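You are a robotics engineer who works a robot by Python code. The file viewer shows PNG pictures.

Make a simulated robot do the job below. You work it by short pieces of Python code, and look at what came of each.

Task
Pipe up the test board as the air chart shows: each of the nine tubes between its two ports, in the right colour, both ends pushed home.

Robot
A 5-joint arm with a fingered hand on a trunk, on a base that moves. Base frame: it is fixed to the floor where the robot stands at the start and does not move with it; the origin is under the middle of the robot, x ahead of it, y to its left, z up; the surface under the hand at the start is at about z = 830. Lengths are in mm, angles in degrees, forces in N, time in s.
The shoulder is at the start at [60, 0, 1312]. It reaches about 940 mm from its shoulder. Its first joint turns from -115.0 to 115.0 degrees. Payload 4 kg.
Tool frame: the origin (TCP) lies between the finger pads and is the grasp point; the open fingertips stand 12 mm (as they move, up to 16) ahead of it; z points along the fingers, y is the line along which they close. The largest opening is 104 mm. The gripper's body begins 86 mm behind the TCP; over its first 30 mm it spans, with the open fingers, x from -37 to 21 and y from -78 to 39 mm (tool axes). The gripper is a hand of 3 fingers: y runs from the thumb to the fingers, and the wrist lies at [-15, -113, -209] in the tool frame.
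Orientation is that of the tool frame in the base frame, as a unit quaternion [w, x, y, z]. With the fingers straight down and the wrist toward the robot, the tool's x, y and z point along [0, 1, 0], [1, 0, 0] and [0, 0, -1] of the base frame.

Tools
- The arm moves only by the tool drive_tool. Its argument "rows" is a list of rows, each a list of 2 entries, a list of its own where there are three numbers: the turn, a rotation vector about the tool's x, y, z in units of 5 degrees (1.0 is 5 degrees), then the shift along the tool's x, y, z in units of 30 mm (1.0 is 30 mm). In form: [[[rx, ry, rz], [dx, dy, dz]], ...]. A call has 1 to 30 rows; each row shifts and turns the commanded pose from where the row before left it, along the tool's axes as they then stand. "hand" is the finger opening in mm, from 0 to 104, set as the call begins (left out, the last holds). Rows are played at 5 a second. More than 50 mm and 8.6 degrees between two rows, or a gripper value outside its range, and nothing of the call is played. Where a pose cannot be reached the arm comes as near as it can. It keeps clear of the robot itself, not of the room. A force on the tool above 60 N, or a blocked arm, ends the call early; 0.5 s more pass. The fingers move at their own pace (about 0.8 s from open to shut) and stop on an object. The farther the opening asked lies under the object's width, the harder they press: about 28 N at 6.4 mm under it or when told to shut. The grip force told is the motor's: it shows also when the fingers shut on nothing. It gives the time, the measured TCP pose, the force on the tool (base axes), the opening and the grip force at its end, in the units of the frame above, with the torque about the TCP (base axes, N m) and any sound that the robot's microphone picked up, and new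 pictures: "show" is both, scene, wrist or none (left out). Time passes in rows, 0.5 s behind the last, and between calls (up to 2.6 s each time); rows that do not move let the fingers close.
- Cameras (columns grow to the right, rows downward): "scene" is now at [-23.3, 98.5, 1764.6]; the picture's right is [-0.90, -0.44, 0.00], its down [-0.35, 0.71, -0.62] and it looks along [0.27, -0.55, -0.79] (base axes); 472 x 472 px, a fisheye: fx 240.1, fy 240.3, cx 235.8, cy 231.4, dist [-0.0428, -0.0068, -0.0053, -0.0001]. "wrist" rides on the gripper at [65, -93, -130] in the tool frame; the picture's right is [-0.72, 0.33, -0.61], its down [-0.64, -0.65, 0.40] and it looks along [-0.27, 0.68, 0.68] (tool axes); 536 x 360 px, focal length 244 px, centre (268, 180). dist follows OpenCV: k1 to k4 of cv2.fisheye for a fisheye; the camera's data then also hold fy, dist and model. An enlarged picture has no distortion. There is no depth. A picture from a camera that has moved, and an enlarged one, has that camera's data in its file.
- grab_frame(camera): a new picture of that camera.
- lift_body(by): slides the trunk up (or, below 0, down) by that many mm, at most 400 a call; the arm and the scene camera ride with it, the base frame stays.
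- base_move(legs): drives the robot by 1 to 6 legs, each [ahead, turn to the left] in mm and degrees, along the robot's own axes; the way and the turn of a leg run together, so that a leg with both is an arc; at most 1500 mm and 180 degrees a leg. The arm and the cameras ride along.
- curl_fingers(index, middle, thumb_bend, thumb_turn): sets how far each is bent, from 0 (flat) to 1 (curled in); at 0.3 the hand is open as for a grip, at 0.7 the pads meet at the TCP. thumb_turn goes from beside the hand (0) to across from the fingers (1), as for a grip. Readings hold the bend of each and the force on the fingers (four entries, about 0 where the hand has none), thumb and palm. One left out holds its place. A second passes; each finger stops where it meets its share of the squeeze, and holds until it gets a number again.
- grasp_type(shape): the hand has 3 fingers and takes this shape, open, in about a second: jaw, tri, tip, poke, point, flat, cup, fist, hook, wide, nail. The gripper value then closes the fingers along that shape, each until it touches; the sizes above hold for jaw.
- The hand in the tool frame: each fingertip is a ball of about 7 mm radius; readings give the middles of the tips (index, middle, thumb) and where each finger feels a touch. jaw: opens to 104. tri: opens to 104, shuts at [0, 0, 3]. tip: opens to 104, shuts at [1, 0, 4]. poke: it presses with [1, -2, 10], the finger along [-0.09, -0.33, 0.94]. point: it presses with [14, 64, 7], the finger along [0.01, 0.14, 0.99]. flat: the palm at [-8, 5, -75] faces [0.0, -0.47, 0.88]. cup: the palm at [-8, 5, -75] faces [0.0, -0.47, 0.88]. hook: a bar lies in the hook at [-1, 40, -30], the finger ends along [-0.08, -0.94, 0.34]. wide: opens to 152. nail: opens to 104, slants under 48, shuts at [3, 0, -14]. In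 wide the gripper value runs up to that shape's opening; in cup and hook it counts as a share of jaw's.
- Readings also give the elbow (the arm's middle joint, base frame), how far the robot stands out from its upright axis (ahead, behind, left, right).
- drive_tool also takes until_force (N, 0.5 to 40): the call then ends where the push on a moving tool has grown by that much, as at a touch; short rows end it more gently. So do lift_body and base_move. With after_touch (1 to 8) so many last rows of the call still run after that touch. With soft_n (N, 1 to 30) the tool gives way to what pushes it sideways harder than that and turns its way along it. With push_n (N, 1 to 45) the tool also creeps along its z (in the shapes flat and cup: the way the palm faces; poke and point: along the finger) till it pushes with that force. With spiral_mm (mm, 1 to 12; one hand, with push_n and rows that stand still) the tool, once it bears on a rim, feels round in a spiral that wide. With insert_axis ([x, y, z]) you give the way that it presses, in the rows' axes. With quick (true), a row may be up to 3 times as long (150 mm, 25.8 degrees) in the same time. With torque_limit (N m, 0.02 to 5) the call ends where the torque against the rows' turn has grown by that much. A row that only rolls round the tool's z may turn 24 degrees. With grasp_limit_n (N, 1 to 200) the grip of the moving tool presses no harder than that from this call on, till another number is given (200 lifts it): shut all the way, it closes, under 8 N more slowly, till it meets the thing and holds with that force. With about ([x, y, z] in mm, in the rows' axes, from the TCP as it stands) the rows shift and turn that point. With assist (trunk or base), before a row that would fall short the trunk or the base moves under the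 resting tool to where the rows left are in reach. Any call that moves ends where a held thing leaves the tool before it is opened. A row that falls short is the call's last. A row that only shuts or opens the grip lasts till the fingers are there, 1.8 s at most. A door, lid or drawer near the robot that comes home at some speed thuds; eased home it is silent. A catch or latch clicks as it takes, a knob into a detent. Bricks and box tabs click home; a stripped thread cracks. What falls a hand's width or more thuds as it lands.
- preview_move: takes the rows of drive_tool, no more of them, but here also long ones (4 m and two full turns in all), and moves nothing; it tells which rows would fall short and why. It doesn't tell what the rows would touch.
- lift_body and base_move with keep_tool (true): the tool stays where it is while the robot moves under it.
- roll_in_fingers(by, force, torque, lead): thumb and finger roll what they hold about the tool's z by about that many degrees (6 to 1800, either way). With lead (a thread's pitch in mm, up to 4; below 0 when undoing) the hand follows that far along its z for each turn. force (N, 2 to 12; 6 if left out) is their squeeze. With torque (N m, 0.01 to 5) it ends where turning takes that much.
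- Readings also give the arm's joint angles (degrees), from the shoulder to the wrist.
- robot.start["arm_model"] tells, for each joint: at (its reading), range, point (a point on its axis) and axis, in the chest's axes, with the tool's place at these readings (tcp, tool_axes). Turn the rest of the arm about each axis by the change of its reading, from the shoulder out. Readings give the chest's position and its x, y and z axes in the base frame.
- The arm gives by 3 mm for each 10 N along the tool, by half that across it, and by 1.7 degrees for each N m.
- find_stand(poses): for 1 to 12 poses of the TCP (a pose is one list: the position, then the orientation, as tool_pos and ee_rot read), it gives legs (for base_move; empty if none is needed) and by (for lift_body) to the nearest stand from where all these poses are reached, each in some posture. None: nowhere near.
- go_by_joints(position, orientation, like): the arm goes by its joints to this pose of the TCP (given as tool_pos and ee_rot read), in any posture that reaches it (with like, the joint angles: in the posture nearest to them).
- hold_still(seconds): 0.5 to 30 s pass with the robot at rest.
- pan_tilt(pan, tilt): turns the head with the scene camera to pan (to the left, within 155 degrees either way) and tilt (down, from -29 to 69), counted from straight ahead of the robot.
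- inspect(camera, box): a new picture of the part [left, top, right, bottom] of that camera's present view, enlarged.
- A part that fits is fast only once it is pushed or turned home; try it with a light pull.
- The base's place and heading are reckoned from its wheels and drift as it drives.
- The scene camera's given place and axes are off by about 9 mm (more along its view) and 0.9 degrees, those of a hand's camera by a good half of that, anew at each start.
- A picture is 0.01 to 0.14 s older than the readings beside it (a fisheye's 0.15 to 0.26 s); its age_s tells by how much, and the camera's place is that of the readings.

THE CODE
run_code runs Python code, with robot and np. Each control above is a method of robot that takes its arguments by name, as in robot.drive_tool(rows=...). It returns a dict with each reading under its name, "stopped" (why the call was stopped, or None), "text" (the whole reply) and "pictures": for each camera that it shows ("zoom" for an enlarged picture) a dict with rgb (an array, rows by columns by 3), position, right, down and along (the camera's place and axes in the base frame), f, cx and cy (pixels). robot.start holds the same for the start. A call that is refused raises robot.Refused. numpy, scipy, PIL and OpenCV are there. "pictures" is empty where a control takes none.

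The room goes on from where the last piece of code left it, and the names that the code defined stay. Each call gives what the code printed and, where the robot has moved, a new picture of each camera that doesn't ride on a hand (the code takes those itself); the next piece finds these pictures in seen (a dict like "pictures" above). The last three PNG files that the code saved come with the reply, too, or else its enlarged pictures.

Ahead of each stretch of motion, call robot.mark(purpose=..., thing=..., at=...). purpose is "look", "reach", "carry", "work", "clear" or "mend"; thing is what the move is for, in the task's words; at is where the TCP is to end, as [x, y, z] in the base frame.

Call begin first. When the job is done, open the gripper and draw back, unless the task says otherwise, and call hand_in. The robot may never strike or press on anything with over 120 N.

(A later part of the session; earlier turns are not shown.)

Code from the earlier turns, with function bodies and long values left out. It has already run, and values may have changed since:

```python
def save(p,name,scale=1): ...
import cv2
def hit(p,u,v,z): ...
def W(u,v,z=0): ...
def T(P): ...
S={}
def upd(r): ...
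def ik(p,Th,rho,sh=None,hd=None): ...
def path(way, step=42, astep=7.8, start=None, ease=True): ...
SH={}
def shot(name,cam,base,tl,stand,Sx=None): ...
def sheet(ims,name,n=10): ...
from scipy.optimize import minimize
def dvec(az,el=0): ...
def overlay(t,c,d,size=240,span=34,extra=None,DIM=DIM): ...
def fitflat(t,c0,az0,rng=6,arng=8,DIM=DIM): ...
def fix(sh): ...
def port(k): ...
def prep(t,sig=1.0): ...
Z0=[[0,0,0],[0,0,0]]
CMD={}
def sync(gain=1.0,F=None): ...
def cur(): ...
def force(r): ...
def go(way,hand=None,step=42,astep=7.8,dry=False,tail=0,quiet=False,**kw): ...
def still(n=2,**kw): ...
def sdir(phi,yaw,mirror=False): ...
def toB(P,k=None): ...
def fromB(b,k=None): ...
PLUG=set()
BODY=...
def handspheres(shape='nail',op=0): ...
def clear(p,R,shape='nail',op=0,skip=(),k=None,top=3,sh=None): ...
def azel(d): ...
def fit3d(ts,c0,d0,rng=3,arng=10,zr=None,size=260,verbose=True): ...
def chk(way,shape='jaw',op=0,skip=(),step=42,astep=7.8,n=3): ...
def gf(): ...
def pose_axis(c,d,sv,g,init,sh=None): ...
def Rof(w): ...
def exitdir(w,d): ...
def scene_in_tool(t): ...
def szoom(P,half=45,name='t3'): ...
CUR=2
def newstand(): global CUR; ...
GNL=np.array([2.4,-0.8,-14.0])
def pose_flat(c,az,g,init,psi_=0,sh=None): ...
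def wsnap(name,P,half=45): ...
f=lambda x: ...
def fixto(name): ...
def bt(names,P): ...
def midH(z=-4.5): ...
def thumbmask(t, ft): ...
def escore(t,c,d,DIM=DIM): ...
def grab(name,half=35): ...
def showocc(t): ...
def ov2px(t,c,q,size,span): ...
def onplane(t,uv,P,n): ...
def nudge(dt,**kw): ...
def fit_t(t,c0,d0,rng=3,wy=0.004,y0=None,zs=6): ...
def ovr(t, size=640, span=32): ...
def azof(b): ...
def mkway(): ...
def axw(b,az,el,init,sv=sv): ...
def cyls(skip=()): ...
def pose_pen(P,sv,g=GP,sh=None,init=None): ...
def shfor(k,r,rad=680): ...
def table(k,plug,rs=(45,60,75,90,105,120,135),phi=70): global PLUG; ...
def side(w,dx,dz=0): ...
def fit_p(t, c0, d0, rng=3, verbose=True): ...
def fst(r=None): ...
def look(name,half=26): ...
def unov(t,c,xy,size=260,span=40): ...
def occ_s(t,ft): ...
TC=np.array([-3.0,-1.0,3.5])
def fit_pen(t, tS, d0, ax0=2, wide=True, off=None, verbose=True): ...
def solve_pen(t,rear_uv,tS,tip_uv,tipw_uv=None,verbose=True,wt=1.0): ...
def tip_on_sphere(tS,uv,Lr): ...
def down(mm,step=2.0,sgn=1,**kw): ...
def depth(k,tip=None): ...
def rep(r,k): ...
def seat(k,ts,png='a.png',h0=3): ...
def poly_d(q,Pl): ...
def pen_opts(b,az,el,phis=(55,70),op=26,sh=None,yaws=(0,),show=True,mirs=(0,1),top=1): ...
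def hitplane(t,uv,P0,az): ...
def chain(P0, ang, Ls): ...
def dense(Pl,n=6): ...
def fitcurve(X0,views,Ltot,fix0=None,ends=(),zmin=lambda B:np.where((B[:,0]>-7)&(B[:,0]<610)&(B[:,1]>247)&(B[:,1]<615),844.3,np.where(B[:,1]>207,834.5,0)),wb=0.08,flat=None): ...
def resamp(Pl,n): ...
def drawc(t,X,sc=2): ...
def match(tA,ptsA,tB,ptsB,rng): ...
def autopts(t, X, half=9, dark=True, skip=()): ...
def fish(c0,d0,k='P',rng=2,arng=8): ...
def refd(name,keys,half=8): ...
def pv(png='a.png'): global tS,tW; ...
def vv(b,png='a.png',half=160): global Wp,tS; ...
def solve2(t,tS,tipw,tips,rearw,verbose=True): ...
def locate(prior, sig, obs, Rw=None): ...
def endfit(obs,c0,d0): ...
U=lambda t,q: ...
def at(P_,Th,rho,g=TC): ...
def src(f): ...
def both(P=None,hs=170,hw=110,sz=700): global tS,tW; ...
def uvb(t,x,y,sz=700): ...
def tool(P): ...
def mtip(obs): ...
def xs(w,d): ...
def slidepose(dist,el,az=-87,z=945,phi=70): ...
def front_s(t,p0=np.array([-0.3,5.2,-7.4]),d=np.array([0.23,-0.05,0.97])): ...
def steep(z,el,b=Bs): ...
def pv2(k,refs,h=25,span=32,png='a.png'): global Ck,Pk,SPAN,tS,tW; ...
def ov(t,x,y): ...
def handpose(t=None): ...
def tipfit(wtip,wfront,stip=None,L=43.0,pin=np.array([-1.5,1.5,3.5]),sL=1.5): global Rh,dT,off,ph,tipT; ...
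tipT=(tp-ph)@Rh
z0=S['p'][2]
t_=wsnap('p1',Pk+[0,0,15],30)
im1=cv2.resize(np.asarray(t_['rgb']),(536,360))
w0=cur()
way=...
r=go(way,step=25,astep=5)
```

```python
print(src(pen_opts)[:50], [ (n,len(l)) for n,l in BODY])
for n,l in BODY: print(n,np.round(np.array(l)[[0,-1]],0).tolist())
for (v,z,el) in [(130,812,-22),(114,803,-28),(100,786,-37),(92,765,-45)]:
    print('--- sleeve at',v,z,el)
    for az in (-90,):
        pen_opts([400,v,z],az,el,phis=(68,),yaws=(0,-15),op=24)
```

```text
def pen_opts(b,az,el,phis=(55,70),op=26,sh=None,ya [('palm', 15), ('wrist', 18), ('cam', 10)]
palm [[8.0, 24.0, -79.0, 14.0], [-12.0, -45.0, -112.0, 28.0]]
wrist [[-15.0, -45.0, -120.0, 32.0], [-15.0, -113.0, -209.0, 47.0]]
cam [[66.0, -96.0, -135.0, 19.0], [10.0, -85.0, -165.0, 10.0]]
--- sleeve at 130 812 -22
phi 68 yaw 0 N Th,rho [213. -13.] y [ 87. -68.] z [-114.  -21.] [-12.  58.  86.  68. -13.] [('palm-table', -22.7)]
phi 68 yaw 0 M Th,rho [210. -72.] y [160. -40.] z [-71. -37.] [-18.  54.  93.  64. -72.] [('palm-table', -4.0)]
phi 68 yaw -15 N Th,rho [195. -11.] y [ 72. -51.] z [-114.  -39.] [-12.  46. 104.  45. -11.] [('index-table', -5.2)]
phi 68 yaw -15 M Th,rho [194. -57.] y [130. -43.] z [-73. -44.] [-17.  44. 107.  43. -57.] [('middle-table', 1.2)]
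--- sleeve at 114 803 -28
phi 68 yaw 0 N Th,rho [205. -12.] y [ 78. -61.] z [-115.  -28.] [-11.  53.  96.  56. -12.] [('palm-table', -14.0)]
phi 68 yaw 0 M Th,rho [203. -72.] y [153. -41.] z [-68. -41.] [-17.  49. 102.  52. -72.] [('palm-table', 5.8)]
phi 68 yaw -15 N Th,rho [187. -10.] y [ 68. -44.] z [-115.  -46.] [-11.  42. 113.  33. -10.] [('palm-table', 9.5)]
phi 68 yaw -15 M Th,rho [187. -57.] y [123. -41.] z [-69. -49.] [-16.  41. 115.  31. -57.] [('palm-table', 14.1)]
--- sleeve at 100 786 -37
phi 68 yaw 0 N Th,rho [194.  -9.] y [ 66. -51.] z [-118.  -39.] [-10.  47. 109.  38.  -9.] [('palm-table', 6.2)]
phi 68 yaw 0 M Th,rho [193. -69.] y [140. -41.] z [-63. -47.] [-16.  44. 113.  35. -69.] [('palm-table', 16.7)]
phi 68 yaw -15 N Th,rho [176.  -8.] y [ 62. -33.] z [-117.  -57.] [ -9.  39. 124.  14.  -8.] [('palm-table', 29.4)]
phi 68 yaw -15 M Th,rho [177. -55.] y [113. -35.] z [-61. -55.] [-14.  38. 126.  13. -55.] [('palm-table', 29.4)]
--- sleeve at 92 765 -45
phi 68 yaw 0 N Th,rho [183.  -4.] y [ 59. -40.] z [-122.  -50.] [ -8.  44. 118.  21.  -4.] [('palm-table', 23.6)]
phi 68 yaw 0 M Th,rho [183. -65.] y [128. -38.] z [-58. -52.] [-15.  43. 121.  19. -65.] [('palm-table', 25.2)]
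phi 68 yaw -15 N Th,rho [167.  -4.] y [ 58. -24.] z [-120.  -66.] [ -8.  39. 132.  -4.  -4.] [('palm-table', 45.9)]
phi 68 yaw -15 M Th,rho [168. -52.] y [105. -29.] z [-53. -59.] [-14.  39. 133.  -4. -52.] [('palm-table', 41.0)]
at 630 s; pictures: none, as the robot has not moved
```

```python
c0=fromB([703,318,837.5]); wF=pose_flat(c0,-80,GNL,(143,0)); print(np.round(wF[1:]),ik(*wF).round(),[np.round(azel(Rof(wF)[:,i])) for i in range(3)])
wF2=pose_flat(c0,-70,GNL,(143,0)); print(np.round(wF2[1:]),ik(*wF2).round(),[np.round(azel(Rof(wF2)[:,i])) for i in range(3)],clear(wF2[0],Rof(wF2),'nail',22))
way=[(fromB([420,280,1010]),143,0),(wF2[0]+[0,0,75],wF2[1],wF2[2])]
chk(way,'nail',30)
robot.mark(purpose='reach',thing='blue tube for 4A-JAW OUT',at=[float(x) for x in wF2[0]])
r=upd(robot.grasp_type(shape='nail'))
r=go(way,hand=26)
tW=wsnap('f1',c0,60); tS=szoom(fromB([690,480,835]),260,'f2')
c1,az1,sc=fitflat(tW,c0,-80,rng=15,arng=12); print(toB(c1).round(1),az1,sc)
sheet([overlay(tW,c1,dvec(az1),600,50),cv2.resize(np.asarray(tS['rgb']),(600,600))],'a.png',2)
```

```text
[135.  42.] [ 3. 59. 82. -6. 42.] [array([100.,  29.]), array([10.,  0.]), array([100., -61.])]
[139.  29.] [ 3. 60. 77.  3. 29.] [array([110.,  18.]), array([20., -0.]), array([110., -72.])] [('index-table', -1.8), ('thumb-board', 43.4), ('thumb-pusher', 65.3)]
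16 rows; least [(64.8, 'index-wallR', 15), (70.5, 'thumb-pusher', 14), (71.5, 'thumb-pusher', 13)] IK bad [] q end [ 3. 51. 79.  9. 29.]
t 635.0 uvz [718.7 313.6 900. ] Th 139.5 rho 28.8 off -0.08 F [-0.6 -0.2 -0.4] gap 26.8 grip 0.1 sh [ 211. -198. 1111.] hd 45.5 q [ 2.8 51.6 78.  10.  28.8] None
  err [-0.8  3.2  1.8] 0.30 deg ff [0. 0. 0. 0. 0. 0.] 
[703.2 317.9 837.5] -78.18318618779226 0.8258873124022535
at 635 s; pictures: scene, a.png
```

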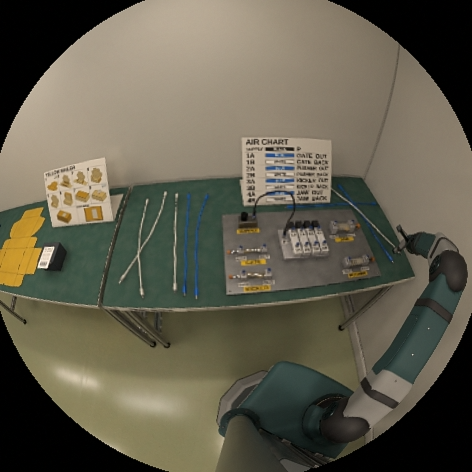

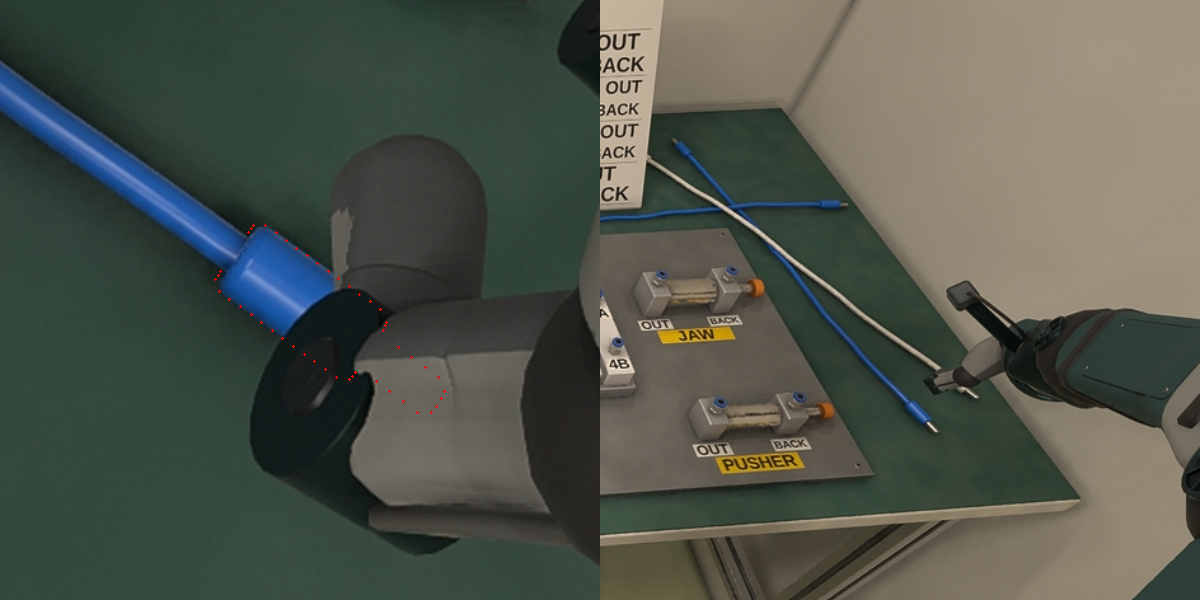

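```python
tS=szoom(c1,45,'f2'); c2,az2,sc=fitflat(tS,c1,az1,rng=6); print(toB(c2).round(1),az2,sc)
def nailpick(c,az,init,lift=14):
    w=pose_flat(c,az,GNL,init)
    r=go([(w[0]+[0,0,25],w[1],w[2]),(w[0]+[0,0,5],w[1],w[2])],hand=23,step=25,quiet=True)
    ax_=[float(x) for x in CMD['R'].T@[0,0,-1]]
    r=upd(robot.drive_tool(rows=[Z0]*4,push_n=3,insert_axis=ax_)); print('press',(S['p']-w[0]).round(1),T(force(r)).round(1))
    r=upd(robot.drive_tool(rows=[Z0]*5,push_n=3,insert_axis=ax_,hand=0,grasp_limit_n=7)); fst(r); print(T(force(r)).round(1))
    sync(1,force(r)); r=down(-lift,7); sync(); fst(r); print(T(force(r)).round(1),r['stopped'])
    return w
wF=nailpick(c1,-72,wF2[1:])
both(S['p'],hs=60,hw=45,sz=500)
```

```text
[702.2 316.  837.5] -76.48738911317999 1.15198156339312
press [2.8 0.3 0.9] [-0.2 -0.1 -0.1]
t 640.0 bend [0.75, 1.0, 0.5, 1.0] tips [[3.4, 8.8, -14.6], [-8.6, -2.8, -56.8], [2.6, -13.3, -15.4]] ff [6.2, 0.1, 7.5, 0.0] gap 6.5 grip 6.7 ([[4.2, 3.9, -12.0], None, [2.0, -8.2, -13.7]], None)
[-0.5 -0.3  3.2]
t 640.8 bend [0.75, 1.0, 0.5, 1.0] tips [[3.4, 8.8, -14.6], [-8.6, -2.8, -56.8], [2.5, -12.7, -15.3]] ff [5.1, 0.0, 5.4, 0.0] gap 5.8 grip 7.2 ([[4.4, 4.5, -11.7], None, [1.5, -7.4, -14.0]], None)
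[-0.2  1.  -0.8] None
at 641 s; pictures: scene, a.png
```

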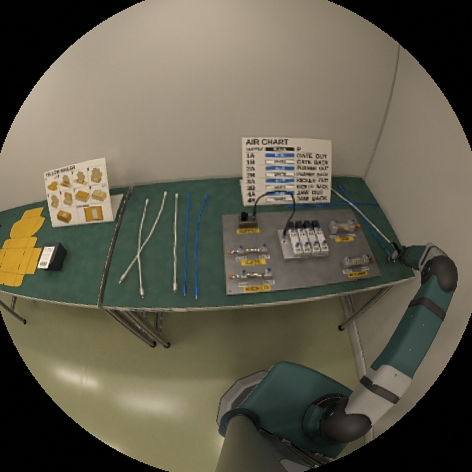

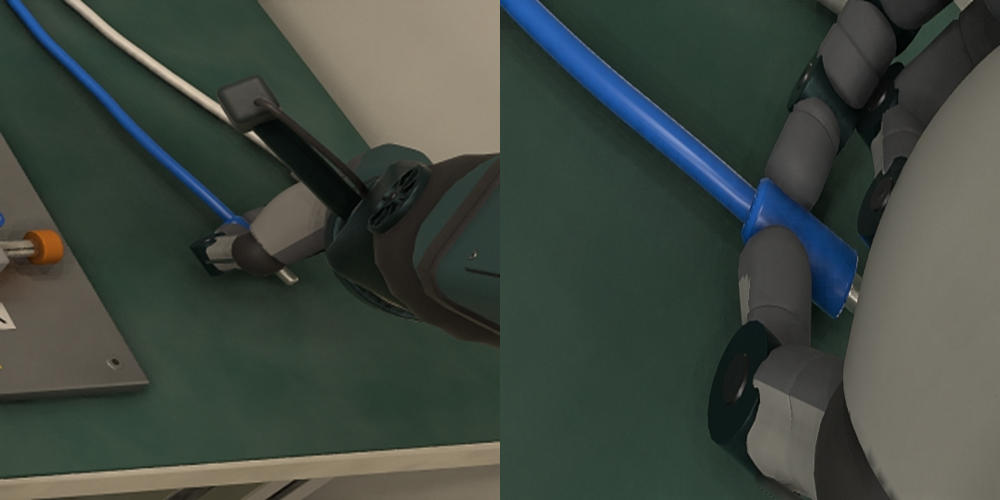

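```python
def pf(b,az,init=None): return pose_flat(fromB(b),az,GNL,init or cur()[1:])
way=[pf([698,250,853],-82),pf([690,165,835],-88),pf([683,92,730],-92)]
for w in way: print(np.round(w[1:]),ik(*w).round())
chk(way,'nail',12)
robot.mark(purpose='carry',thing='blue tube end over the front edge',at=[float(x) for x in way[-1][0]])
r=go(way,step=22,astep=5); fst(r)
both(S['p']+W(0,40,50),hs=150,hw=80,sz=600)
```

```text
[136.  39.] [  7.  51.  95. -10.  39.]
[136.  40.] [ 13.  48. 108. -21.  40.]
[136.  38.] [ 18.  61. 109. -34.  38.]
8 rows; least [(11.1, 'index-table', 2), (12.7, 'index-table', 0), (13.9, 'index-table', 1)] IK bad [] q end [ 18.  61. 109. -34.  38.]
t 644.2 uvz [692.9  86.  716.2] Th 136.7 rho 37.3 off 0.05 F [-0.6 -0.1  0.2] gap 5.7 grip 6.9 sh [ 211. -198. 1111.] hd 45.5 q [ 18.5  60.8 109.5 -33.7  37.4] None
  err [-1.3 -0.5  0. ] 0.23 deg ff [5.9 0.  0.  0.1 6.5 0. ] [[2.3, 3.3, -10.7], None, [2.0, -6.5, -12.8]]
t 644.2 bend [0.75, 1.0, 0.5, 1.0] tips [[4.4, 8.3, -14.6], [-8.6, -2.8, -56.8], [2.5, -12.7, -15.3]] ff [5.9, 0.0, 6.5, 0.0] gap 5.7 grip 6.9 ([[2.3, 3.3, -10.7], None, [2.0, -6.5, -12.8]], None)
at 646 s; pictures: scene, a.png
```

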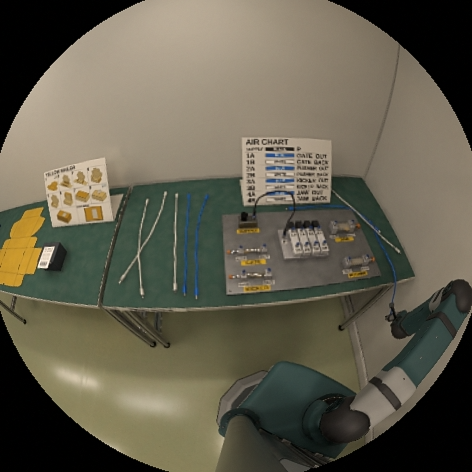

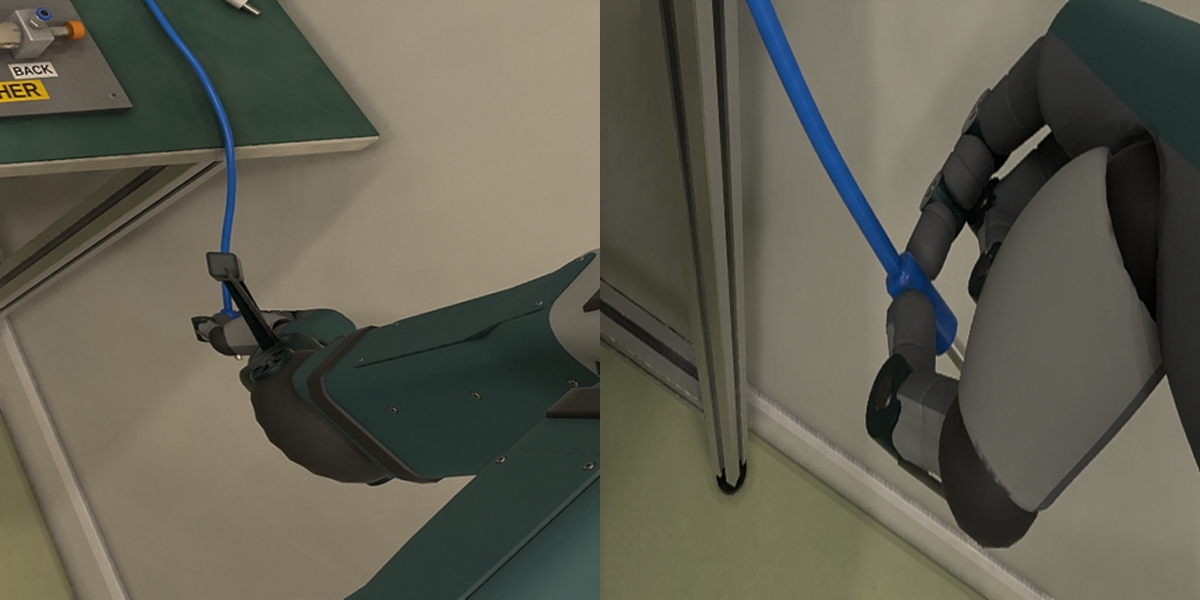

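```python
w0=cur()
robot.mark(purpose='clear',thing='blue tube end',at=[float(x) for x in w0[0]+W(0,-40,50)])
r=still(2,hand=50,grasp_limit_n=200)
r=go([(w0[0]+W(0,-15,22),w0[1],w0[2]),(w0[0]+W(-5,-45,55),w0[1]+5,w0[2]-10)],step=30)
pen_opts([680,105,718],-92,-57,phis=(70,),op=24,show=2)
both(fromB([680,110,725]),hs=70,hw=110,sz=700)
```

```text
t 647.8 uvz [693.   85.5 716.5] Th 136.7 rho 37.3 off 0.10 F [-0.1  0.  -0.7] gap 50.3 grip 0.0 sh [ 211. -199. 1111.] hd 45.5 q [ 18.6  60.7 109.6 -33.7  37.3] None
  meanF [-0.   0.3  0.1] ff [0.1 0.1 0.  0.  0.  0. ] tips [[1.5, 31.7, -12.2], [-9.2, -4.2, -46.8], [1.1, -32.8, -12.9]] 
t 649.2 uvz [687.7  41.6 770. ] Th 141.2 rho 27.6 off 0.05 F [ 0.5  0.  -0.1] gap 50.3 grip 0.1 sh [ 211. -198. 1111.] hd 45.5 q [ 22.1  49.3 116.5 -24.6  27.6] None
  err [-0.9  0.4 -1.1] 0.38 deg ff [0.  0.  0.1 0.1 0.1 0. ] 
phi 70 yaw 0 N Th,rho [ 235. -108.] y [166.  -8.] z [-98. -37.] None [('wrist-table', -52.9)]
phi 70 yaw 0 N Th,rho [167. -12.] y [ 42. -24.] z [-131.  -66.] [ 14.  63.  83.  21. -12.] [('palm-table', 35.4)]
phi 70 yaw 0 N Th,rho [527. -12.] y [ 42. -24.] z [-131.  -66.] [ 14.  63.  83. 381. -12.] [('palm-table', 35.4)]
phi 70 yaw 0 M Th,rho [168. -72.] y [ 99. -32.] z [-56. -55.] [ 11.  62.  87.  19. -72.] [('palm-table', 17.5)]
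phi 70 yaw 0 M Th,rho [-126. -169.] y [-156.   16.] z [-125.  -72.] None [('wrist-wallR', -30.5)]
phi 70 yaw 0 M Th,rho [ 234. -169.] y [-156.   16.] z [-125.  -72.] None [('wrist-wallR', -30.5)]
at 650 s; pictures: scene, a.png
```

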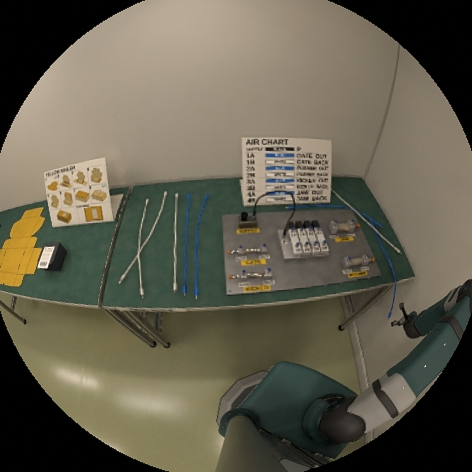

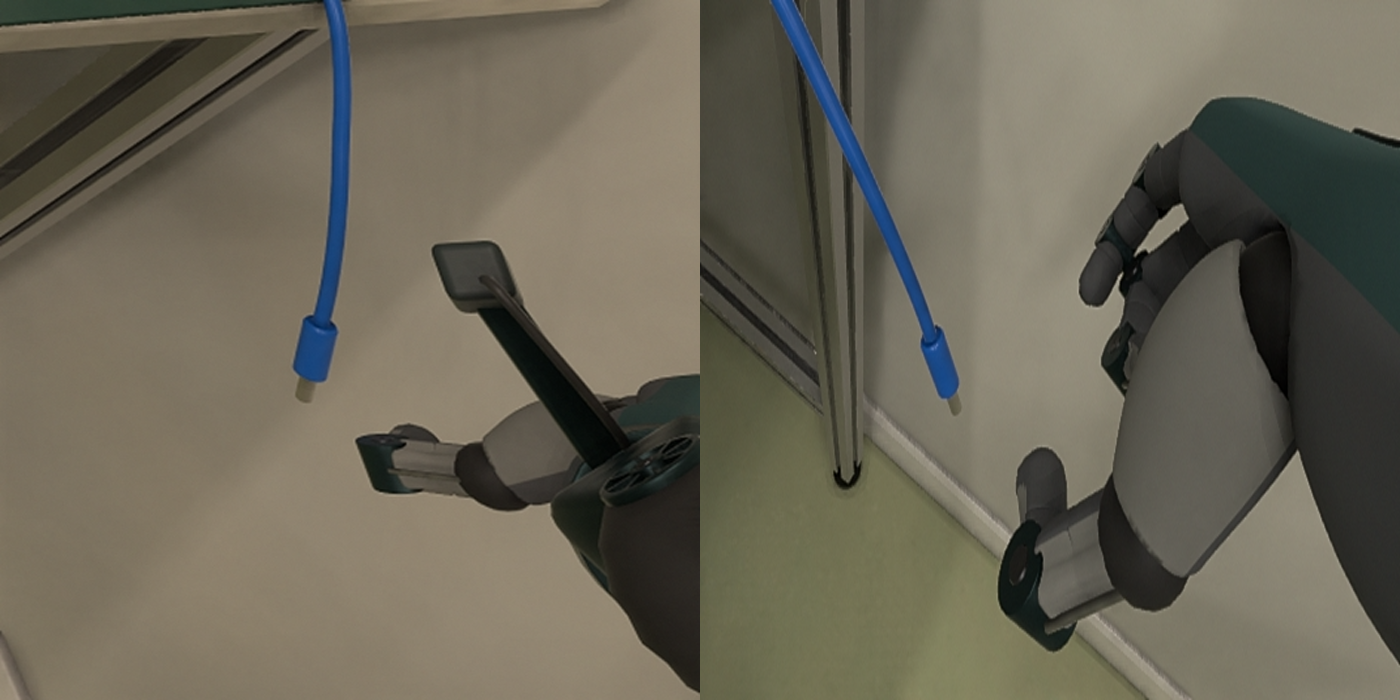

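```python
def hang(sp,wp,c0,az,el,png='b.png',rng=2.5):
    obs=[]
    for t_,pts,x0 in ((tS,sp,0),(tW,wp,700)):
        for q_,s_ in zip(pts,(26,12.7,-12.7)):
            if q_ is not None: obs.append((t_,uvb(t_,q_[0]-x0,q_[1]),s_,0.7))
    c,d=endfit(obs,fromB(c0),dvec(az,el))
    c2,d2,ims=fit3d([tS,tW],c,d,rng=rng,arng=6,size=350); sheet(ims,png,2); return c2,d2
cH,dH=hang([(304,398),(310,372),(319,326)],[(956,413),(947,392),(932,336)],[680,105,718],-92,-57)
```

```text
B [684.4 100.  712.9] az,el [-95. -55.] tip [683.6  85.2 691.5] cost 5.5
B [686.7 100.6 709.9] az,el [-91.3 -56.5] scores [np.float64(1.16), np.float64(1.2)]
at 650 s; pictures: b.png
```

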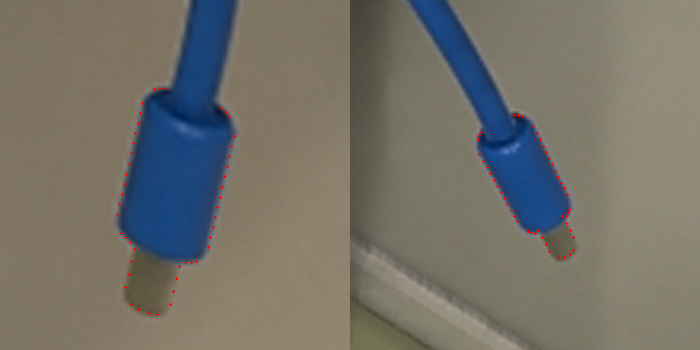

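```python
GG=np.array([-2.3,2.5,3.8])
def hangline(c,d,zt=836):
    b=toB(c); t=T(d); h=np.r_[t[:2],0]/np.linalg.norm(t[:2]); e=b-h*((207-b[1])/-h[1]); e[2]=zt
    L=np.linalg.norm(e-b); P1=b-t*L*0.4; P2=e+h*L*0.3+[0,0,-L*0.04]; s=np.linspace(0,1,25)[:,None]
    X=(1-s)**3*b+3*s*(1-s)**2*P1+3*s*s*(1-s)*P2+s**3*e
    return fromB(np.r_[[b+t*26,b+t*13],X,[e-h*k for k in (20,40,60)]])
def tclr(way,X,shape='jaw',op=44):
    p0,th0,rh0=cur(); Z,poses=path(way,15,4,start=np.r_[p0,th0,rh0]); names,sp=handspheres(shape,op); out=[]
    for i,(p,R) in enumerate(poses):
        D=np.linalg.norm((p+sp[:,:3]@R.T)[:,None]-X[None],axis=2)-sp[:,3:4]-3; j=np.unravel_index(D.argmin(),D.shape); out.append((round(float(D.min()),1),names[j[0]],i))
    print('tube clearance',sorted(out)[:3],'of',len(poses))
def grasppose(c,d,mirror,init,phi=68,yaw=0): return pose_axis(c-2*d,d,sdir(phi,yaw,mirror),GG,init)
wG=grasppose(cH,dH,True,(168,-72)); print(np.round(wG[1:]),toB(wG[0]).round(1),clear(wG[0],Rof(wG),'jaw',24))
XH=hangline(cH,dH)
way=[(fromB([640,35,755]),155,-25),side(wG,-48)]; print(toB(way[-1][0]))
chk(way,'jaw',44); tclr(way,XH); 
robot.mark(purpose='reach',thing='blue tube end for 4A',at=[float(x) for x in wG[0]])
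r=upd(robot.grasp_type(shape='jaw'))
r=go(way,hand=44)
both(cH,hs=60,hw=70,sz=600)
```

```text
[167. -76.] [683.6 100.6 715.5] [('palm-table', 24.4), ('palm-board', 77.9), ('thumb-wallR', 127.8)]
[639.92949762  83.67996266 705.00986528]
17 rows; least [(41.9, 'palm-table', 16), (46.5, 'palm-table', 15), (56.0, 'palm-table', 14)] IK bad [] q end [ 10.  60.  97.  10. -76.]
tube clearance [(26.7, 'middle', 24), (26.8, 'middle', 23), (26.9, 'middle', 22)] of 31
t 655.4 uvz [650.7  76.1 705.6] Th 167.0 rho -75.7 off 0.02 F [ 0.5 -0.6  0.2] gap 43.1 grip 0.2 sh [ 211. -198. 1111.] hd 45.5 q [ 10.3  59.6  96.8  10.6 -75.8] None
  err [0.7 0.5 0.6] 0.14 deg ff [0. 0. 0. 0. 0. 0.]
at 655 s; pictures: scene, a.png
```

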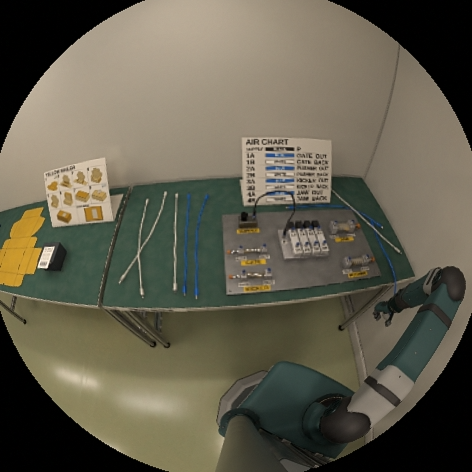

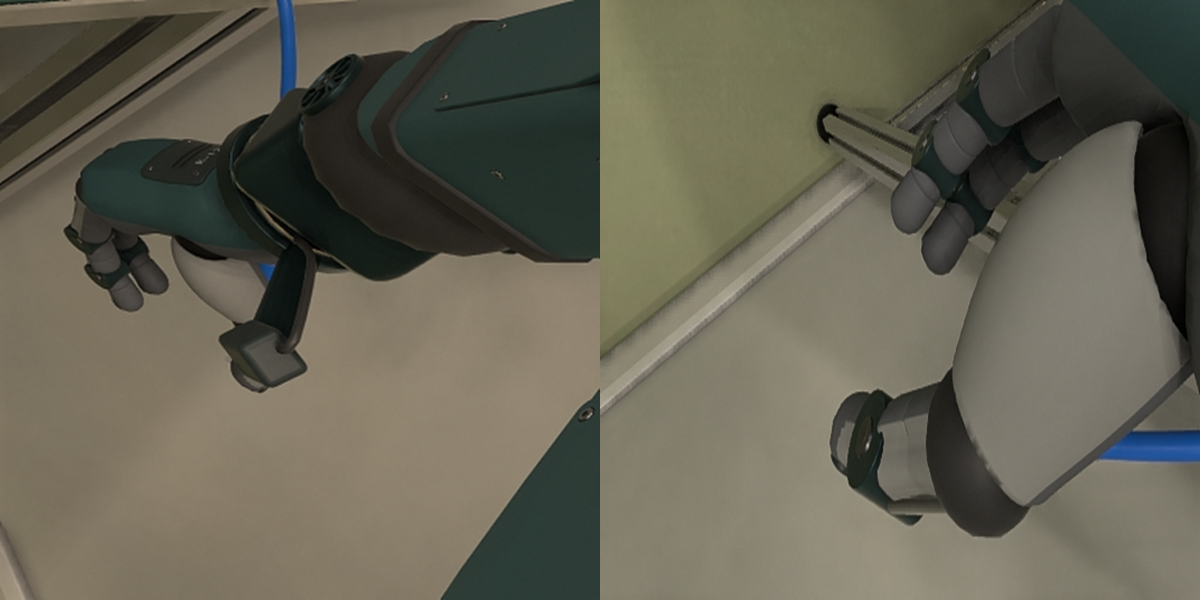

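```python
r=go([side(wG,-15),wG],step=14,hand=36)
t,tS2=look('g1',32)
cT=GG+2*sdir(68,0,True); dT=sdir(68,0,True)
sheet([overlay(t,cT,dT,600,36),overlay(tS2,cT,dT,600,36)],'a.png',2); fst()
```

```text
t 656.8 uvz [694.2  90.7 715.6] Th 167.0 rho -76.1 off 0.05 F [ 0.4 -0.4 -0.5] gap 35.7 grip 0.0 sh [ 211. -198. 1111.] hd 45.5 q [ 11.6  62.3  86.6  18.2 -76. ] None
  err [ 0.  -0.4  0.5] 0.18 deg ff [0.1 0.  0.  0.  0.  0. ] 
t 656.8 bend [0.57, 0.56, 0.56, 1.0] tips [[5.3, 24.7, 4.1], [-10.7, 24.8, 4.2], [0.6, -25.8, 3.1]] ff [0.1, 0.0, 0.0, 0.0] gap 35.7 grip 0.0
at 657 s; pictures: scene, a.png
```

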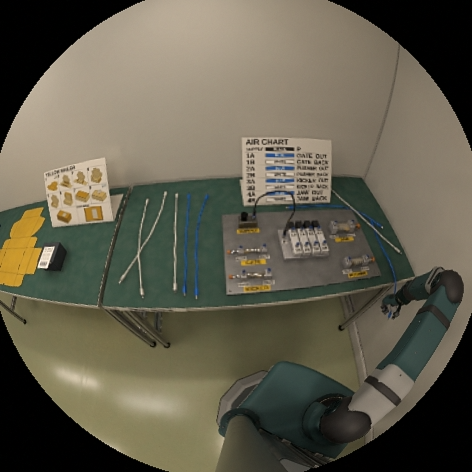

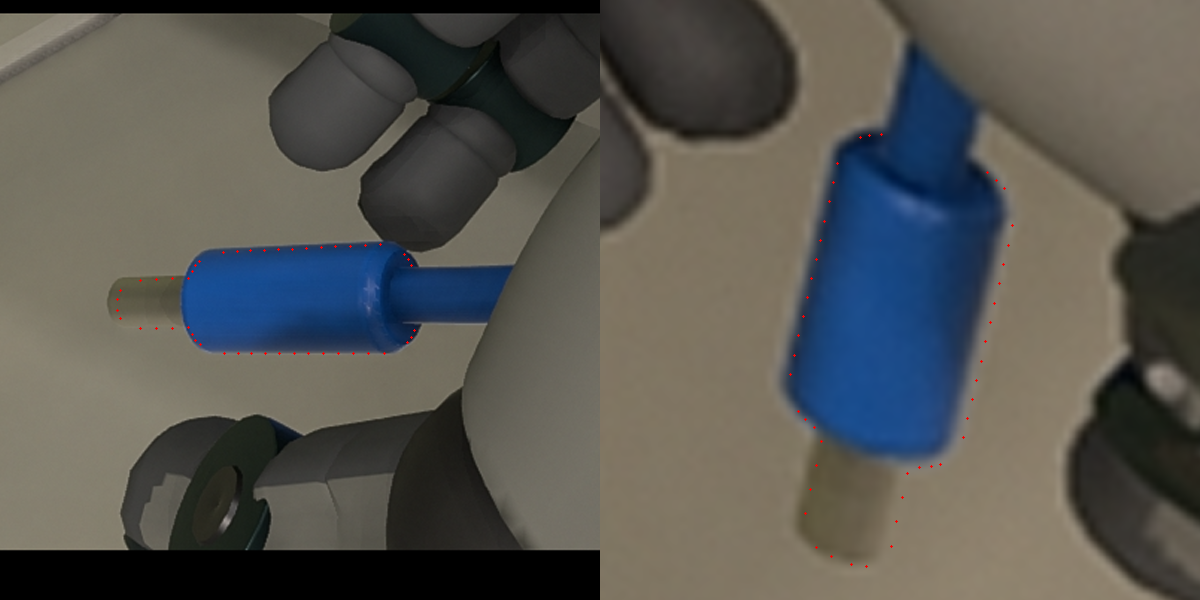

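```python
def tripod():
    r=upd(robot.curl_fingers(index=0.705,middle=0.705,thumb_bend=0.64)); fst(r)
    r=upd(robot.curl_fingers(thumb_bend=0.70)); fst(r)
tripod()
t,tS2=look('g1',32)
def fitgrip(t,tS2,c0,d0,png='a.png',size=600):
    global cT,dT,tipT
    r=fit_pen(t,tS2,d0)
    return r
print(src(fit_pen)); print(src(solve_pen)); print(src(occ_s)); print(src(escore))
cT=TC+2*sdir(74,0,True); dT=sdir(74,0,True)
sheet([overlay(t,cT,dT,600,36),overlay(tS2,cT,dT,600,36)],'a.png',2)
```

```text
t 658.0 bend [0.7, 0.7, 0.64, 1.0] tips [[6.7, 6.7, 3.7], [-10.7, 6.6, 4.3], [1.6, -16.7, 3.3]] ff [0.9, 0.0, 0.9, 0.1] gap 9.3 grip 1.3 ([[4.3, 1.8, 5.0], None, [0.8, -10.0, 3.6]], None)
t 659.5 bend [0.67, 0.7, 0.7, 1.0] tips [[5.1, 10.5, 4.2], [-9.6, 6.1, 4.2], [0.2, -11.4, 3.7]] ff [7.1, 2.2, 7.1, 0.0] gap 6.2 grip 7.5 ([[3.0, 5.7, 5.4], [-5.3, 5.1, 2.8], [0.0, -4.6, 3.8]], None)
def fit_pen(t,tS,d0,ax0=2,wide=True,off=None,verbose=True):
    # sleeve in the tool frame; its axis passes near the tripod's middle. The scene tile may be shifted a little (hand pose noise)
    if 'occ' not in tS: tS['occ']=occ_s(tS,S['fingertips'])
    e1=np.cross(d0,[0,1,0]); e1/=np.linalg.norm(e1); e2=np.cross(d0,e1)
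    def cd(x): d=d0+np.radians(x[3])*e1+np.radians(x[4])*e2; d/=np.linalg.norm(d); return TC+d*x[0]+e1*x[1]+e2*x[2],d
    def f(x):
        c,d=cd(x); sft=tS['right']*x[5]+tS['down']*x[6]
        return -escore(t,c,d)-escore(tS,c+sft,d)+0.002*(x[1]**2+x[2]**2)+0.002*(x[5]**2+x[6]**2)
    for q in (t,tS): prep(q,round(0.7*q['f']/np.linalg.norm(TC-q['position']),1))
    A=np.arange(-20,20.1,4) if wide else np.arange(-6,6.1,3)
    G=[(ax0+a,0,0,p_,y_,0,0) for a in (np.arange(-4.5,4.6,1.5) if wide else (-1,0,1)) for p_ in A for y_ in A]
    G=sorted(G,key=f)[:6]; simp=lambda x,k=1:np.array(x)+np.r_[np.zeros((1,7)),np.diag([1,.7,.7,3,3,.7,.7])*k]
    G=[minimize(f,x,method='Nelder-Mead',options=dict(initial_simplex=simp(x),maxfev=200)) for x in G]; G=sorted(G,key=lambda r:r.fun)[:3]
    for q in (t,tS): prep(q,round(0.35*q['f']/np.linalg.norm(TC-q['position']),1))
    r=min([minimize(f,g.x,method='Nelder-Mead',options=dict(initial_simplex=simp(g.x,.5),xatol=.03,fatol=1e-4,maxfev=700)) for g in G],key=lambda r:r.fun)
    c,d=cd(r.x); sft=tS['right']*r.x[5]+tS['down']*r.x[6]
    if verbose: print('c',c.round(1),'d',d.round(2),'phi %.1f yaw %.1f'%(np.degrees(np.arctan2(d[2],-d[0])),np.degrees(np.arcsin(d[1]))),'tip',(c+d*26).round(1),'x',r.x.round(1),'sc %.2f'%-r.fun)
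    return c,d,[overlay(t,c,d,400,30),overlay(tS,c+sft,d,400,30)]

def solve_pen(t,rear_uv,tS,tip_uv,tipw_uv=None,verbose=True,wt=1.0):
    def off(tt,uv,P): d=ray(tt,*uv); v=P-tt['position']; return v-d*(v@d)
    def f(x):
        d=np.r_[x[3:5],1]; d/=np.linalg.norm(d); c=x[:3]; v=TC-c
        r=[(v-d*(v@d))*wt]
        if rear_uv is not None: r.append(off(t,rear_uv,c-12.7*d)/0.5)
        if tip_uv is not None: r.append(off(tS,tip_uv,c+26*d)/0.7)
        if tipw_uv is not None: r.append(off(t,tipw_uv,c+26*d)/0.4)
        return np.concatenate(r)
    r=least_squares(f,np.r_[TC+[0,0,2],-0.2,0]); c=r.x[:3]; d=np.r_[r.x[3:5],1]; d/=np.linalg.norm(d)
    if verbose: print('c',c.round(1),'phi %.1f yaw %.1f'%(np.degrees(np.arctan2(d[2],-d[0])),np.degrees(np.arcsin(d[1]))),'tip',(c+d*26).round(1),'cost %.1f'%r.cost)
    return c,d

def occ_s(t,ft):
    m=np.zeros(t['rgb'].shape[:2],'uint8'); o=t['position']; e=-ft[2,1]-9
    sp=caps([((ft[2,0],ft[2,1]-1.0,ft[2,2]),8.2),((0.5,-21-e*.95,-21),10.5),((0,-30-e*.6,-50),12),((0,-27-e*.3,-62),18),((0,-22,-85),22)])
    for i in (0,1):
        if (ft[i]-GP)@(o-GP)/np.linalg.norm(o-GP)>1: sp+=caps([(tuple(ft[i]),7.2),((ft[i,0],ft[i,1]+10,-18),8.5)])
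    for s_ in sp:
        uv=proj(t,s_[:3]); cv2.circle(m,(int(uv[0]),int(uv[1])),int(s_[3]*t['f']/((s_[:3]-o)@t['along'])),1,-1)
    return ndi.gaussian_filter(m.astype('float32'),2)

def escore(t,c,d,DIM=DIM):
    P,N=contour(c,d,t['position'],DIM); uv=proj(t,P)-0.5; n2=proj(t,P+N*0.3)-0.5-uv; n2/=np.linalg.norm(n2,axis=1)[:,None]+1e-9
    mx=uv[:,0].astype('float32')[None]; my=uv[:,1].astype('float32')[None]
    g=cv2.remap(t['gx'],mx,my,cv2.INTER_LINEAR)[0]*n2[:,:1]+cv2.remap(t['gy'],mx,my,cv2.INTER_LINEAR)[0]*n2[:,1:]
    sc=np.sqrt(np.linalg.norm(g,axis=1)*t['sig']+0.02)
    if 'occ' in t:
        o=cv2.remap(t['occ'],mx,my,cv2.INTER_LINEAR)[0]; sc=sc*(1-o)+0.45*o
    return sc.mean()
at 660 s; pictures: scene, a.png
```

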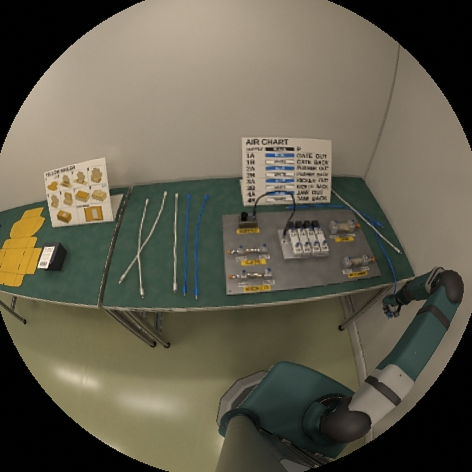

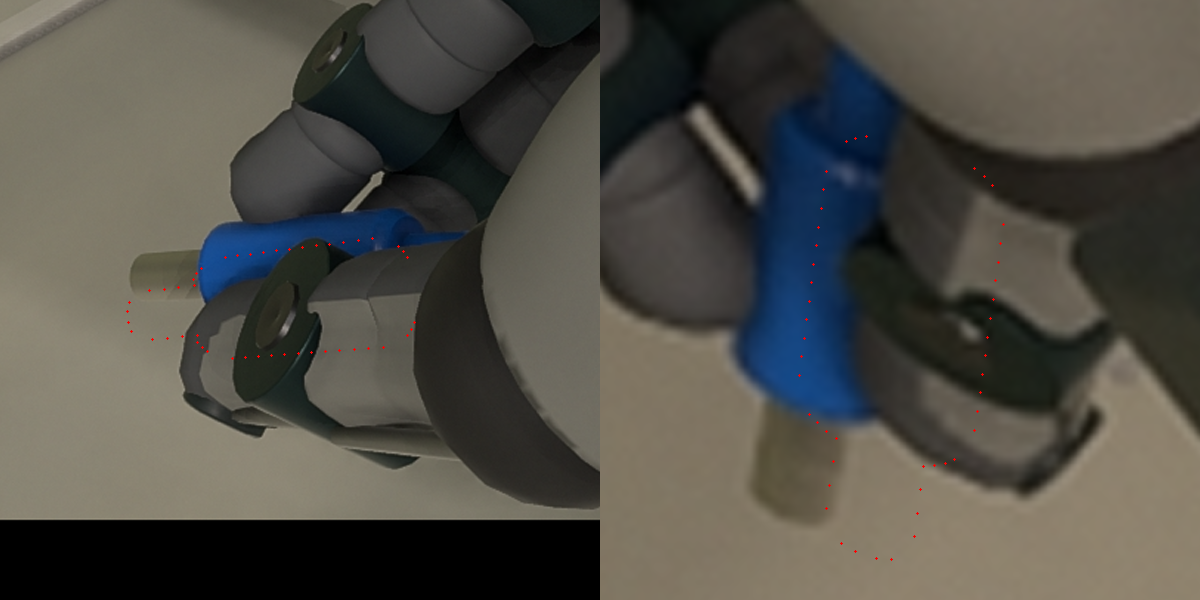

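```python
def fitg(t,tS,c0,d0,rng=2.5,arng=8,size=450):
    if tS is not None and 'occ' not in tS: tS['occ']=occ_s(tS,S['fingertips'])
    e1=np.cross(d0,[0,1,0]); e1/=np.linalg.norm(e1); e2=np.cross(d0,e1); ft=S['fingertips']; vs=[t]+([tS] if tS is not None else [])
    def cd(x): d=d0+np.radians(x[3])*e1+np.radians(x[4])*e2; d/=np.linalg.norm(d); return c0+x[:3],d
    def f(x):
        c,d=cd(x); v=ft-c; ds=np.linalg.norm(v-np.outer(v@d,d),axis=1); pen=0.01*((ds-np.array([11.0,11.3,12.3]))**2).sum()
        s=-escore(t,c,d)+pen
        if tS is not None: s+=-escore(tS,c+tS['right']*x[5]+tS['down']*x[6],d)+0.004*(x[5]**2+x[6]**2)
        return s
    for q in vs: prep(q,round(0.7*q['f']/np.linalg.norm(TC-q['position']),1))
    rs=np.random.RandomState(0); G=rs.uniform(-1,1,(900,7))*[rng,rng,rng*1.5,arng,arng,1,1]; G[0]=0
    G=sorted(G,key=f)[:5]; simp=lambda x,k=1:np.array(x)+np.r_[np.zeros((1,7)),np.diag([1,1,1,3,3,.7,.7])*k]
    G=sorted([minimize(f,x,method='Nelder-Mead',options=dict(initial_simplex=simp(x),maxfev=250)) for x in G],key=lambda r:r.fun)[:2]
    for q in vs: prep(q,round(0.35*q['f']/np.linalg.norm(TC-q['position']),1))
    r=min([minimize(f,g.x,method='Nelder-Mead',options=dict(initial_simplex=simp(g.x,.5),xatol=.03,fatol=1e-4,maxfev=700)) for g in G],key=lambda r:r.fun)
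    c,d=cd(r.x); v=ft-c; print('c',c.round(1),'d',d.round(2),'tip',(c+26*d).round(1),'shift',r.x[5:].round(1),'dist',np.linalg.norm(v-np.outer(v@d,d),axis=1).round(1),'along',(v@d).round(1),'sc %.2f'%-r.fun)
    ims=[overlay(t,c,d,size,32)]+([overlay(tS,c+tS['right']*r.x[5]+tS['down']*r.x[6],d,size,32)] if tS is not None else [])
    return c,d,ims
cT,dT,ims=fitg(t,tS2,np.array([1,1.5,5.]),sdir(73,0,True)); tipT=cT+26*dT; sheet(ims,'a.png',2)
```

```text
c [-0.3  0.9  1.6] d [0.33 0.   0.94] tip [ 8.3  0.9 26.1] shift [-1.1 -0.7] dist [10.5 11.  12.3] along [ 4.2 -0.6  2.1] sc 1.35
at 660 s; pictures: a.png
```

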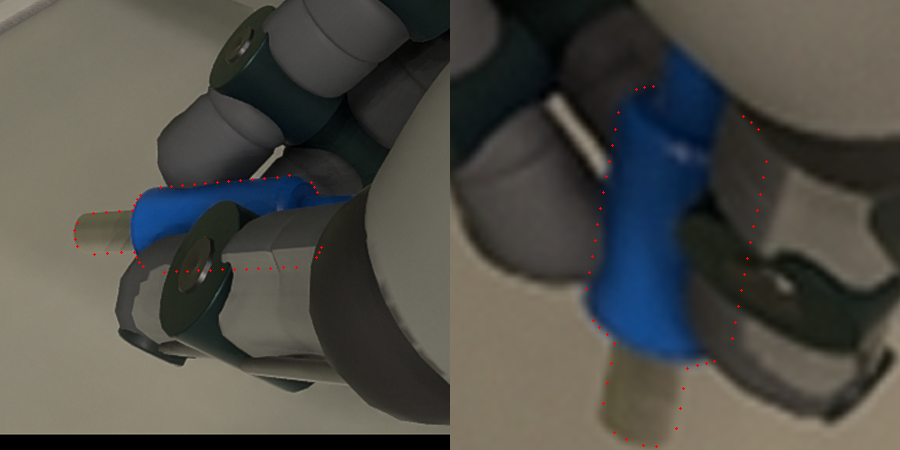

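```python
def pa(b,az,el,init): return pose_axis(fromB(b),dvec(az,el),dT,cT,init)
way=[pa([680,70,800],-95,-62,(160,-70)),pa([655,70,960],-100,-78,(148,-50)),pa([600,80,1130],-100,-89,(140,-30)),pa([500,110,1100],135,-82,(135,-20)),pa([430,175,985],135,-75,(130,-10))]
for w in way: print(toB(w[0]).round(),np.round(w[1:]),ik(*w).round())
chk(way,'jaw',6)
robot.mark(purpose='carry',thing='blue tube to 4A',at=[float(x) for x in port('4A')+[0,0,30]])
r=go(way,step=30,astep=5); fst(r)
vv([480,200,880],'c.png',300)
```

```text
[679.  70. 802.] [162. -65.] [ 14.  47. 100.  15. -65.]
[654.  70. 962.] [148. -44.] [ 14.  21. 116.  11. -44.]
[ 599.   80. 1131.] [140. -31.] [ 11.  -3. 118.  25. -31.]
[ 499.  109. 1101.] [140. -18.] [  1. -10. 130.  19. -18.]
[429. 174. 986.] [138.  -7.] [-11.   4. 138.  -5.  -7.]
18 rows; least [(33.6, 'palm-table', 0), (54.5, 'palm-table', 1), (74.4, 'palm-table', 2)] IK bad [] q end [-11.   4. 138.  -5.  -7.]
t 665.2 uvz [442.  173.  987.9] Th 137.9 rho -7.4 off -0.03 F [-1.   0.2 -0.6] gap 5.8 grip 7.8 sh [ 211. -198. 1111.] hd 45.5 q [-11.1   4.1 138.5  -4.7  -7.3] None
  err [-0.1  0.9  1.5] 0.26 deg ff [6.9 2.4 0.1 0.  7.4 0. ] [[3.0, 5.1, 5.3], [-6.8, 3.3, 1.4], [-0.6, -6.2, 4.1]]
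t 665.2 bend [0.68, 0.7, 0.7, 1.0] tips [[4.6, 9.2, 4.2], [-10.9, 6.5, 4.3], [-0.3, -12.1, 5.4]] ff [6.9, 2.4, 7.4, 0.0] gap 5.8 grip 7.8 ([[3.0, 5.1, 5.3], [-6.8, 3.3, 1.4], [-0.6, -6.2, 4.1]], None)
at 666 s; pictures: scene, c.png
```

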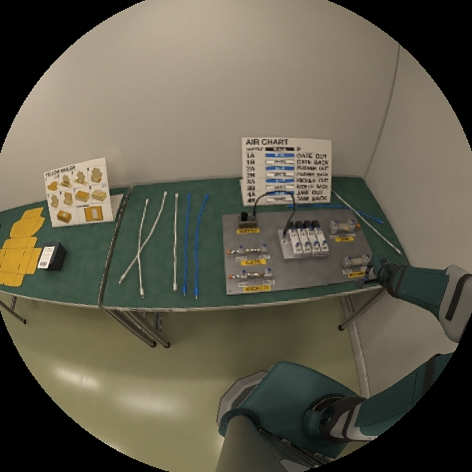

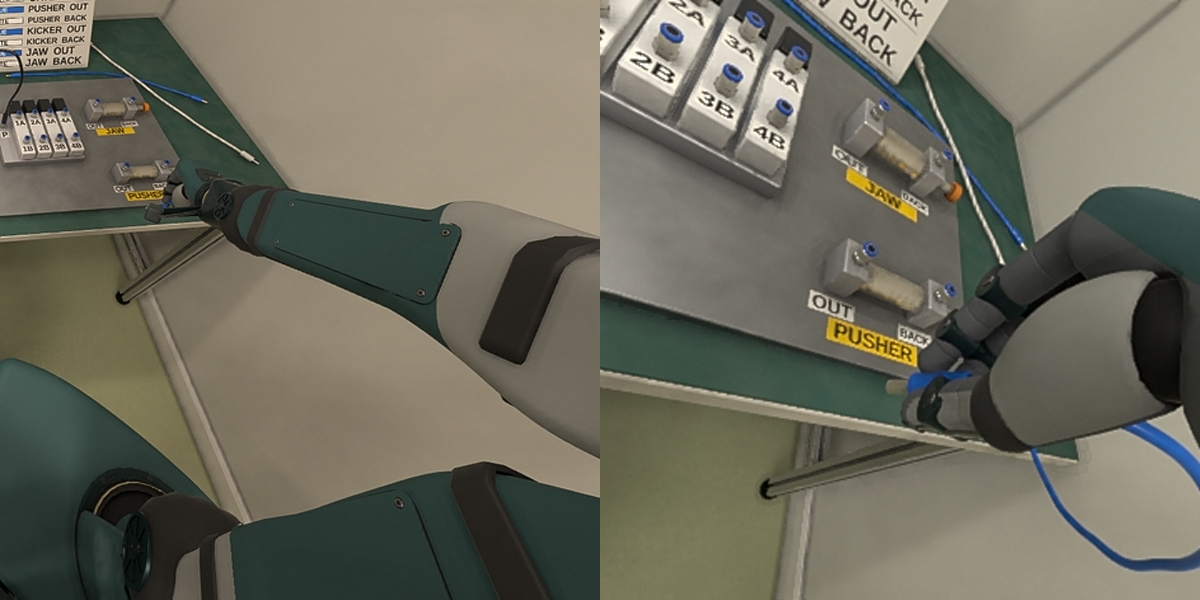

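```python
w=robot.grab_frame(camera='wrist')['pictures']['wrist']; shot('k10','wrist',w,[],CUR); Wp=fix(SH['k10'])['base']; save(w,'w.png',2)
tS=szoom(fromB([560,190,900]),130,'k9'); save(tS,'s.png',1.5)
for q_ in [(320,270),(335,300),(370,335),(410,340)]:
    print(q_,[toB(hit(Wp,*q_,z)).round() .tolist() for z in (835,900,980)])
```

```text
(320, 270) [[715.0, 207.0, 835.0], [617.0, 186.0, 900.0], [497.0, 159.0, 980.0]]
(335, 300) [[748.0, 159.0, 835.0], [642.0, 150.0, 900.0], [512.0, 137.0, 980.0]]
(370, 335) [[854.0, 102.0, 835.0], [722.0, 106.0, 900.0], [559.0, 112.0, 980.0]]
(410, 340) [[1053.0, 83.0, 835.0], [872.0, 92.0, 900.0], [649.0, 103.0, 980.0]]
at 666 s; pictures: w.png, s.png
```

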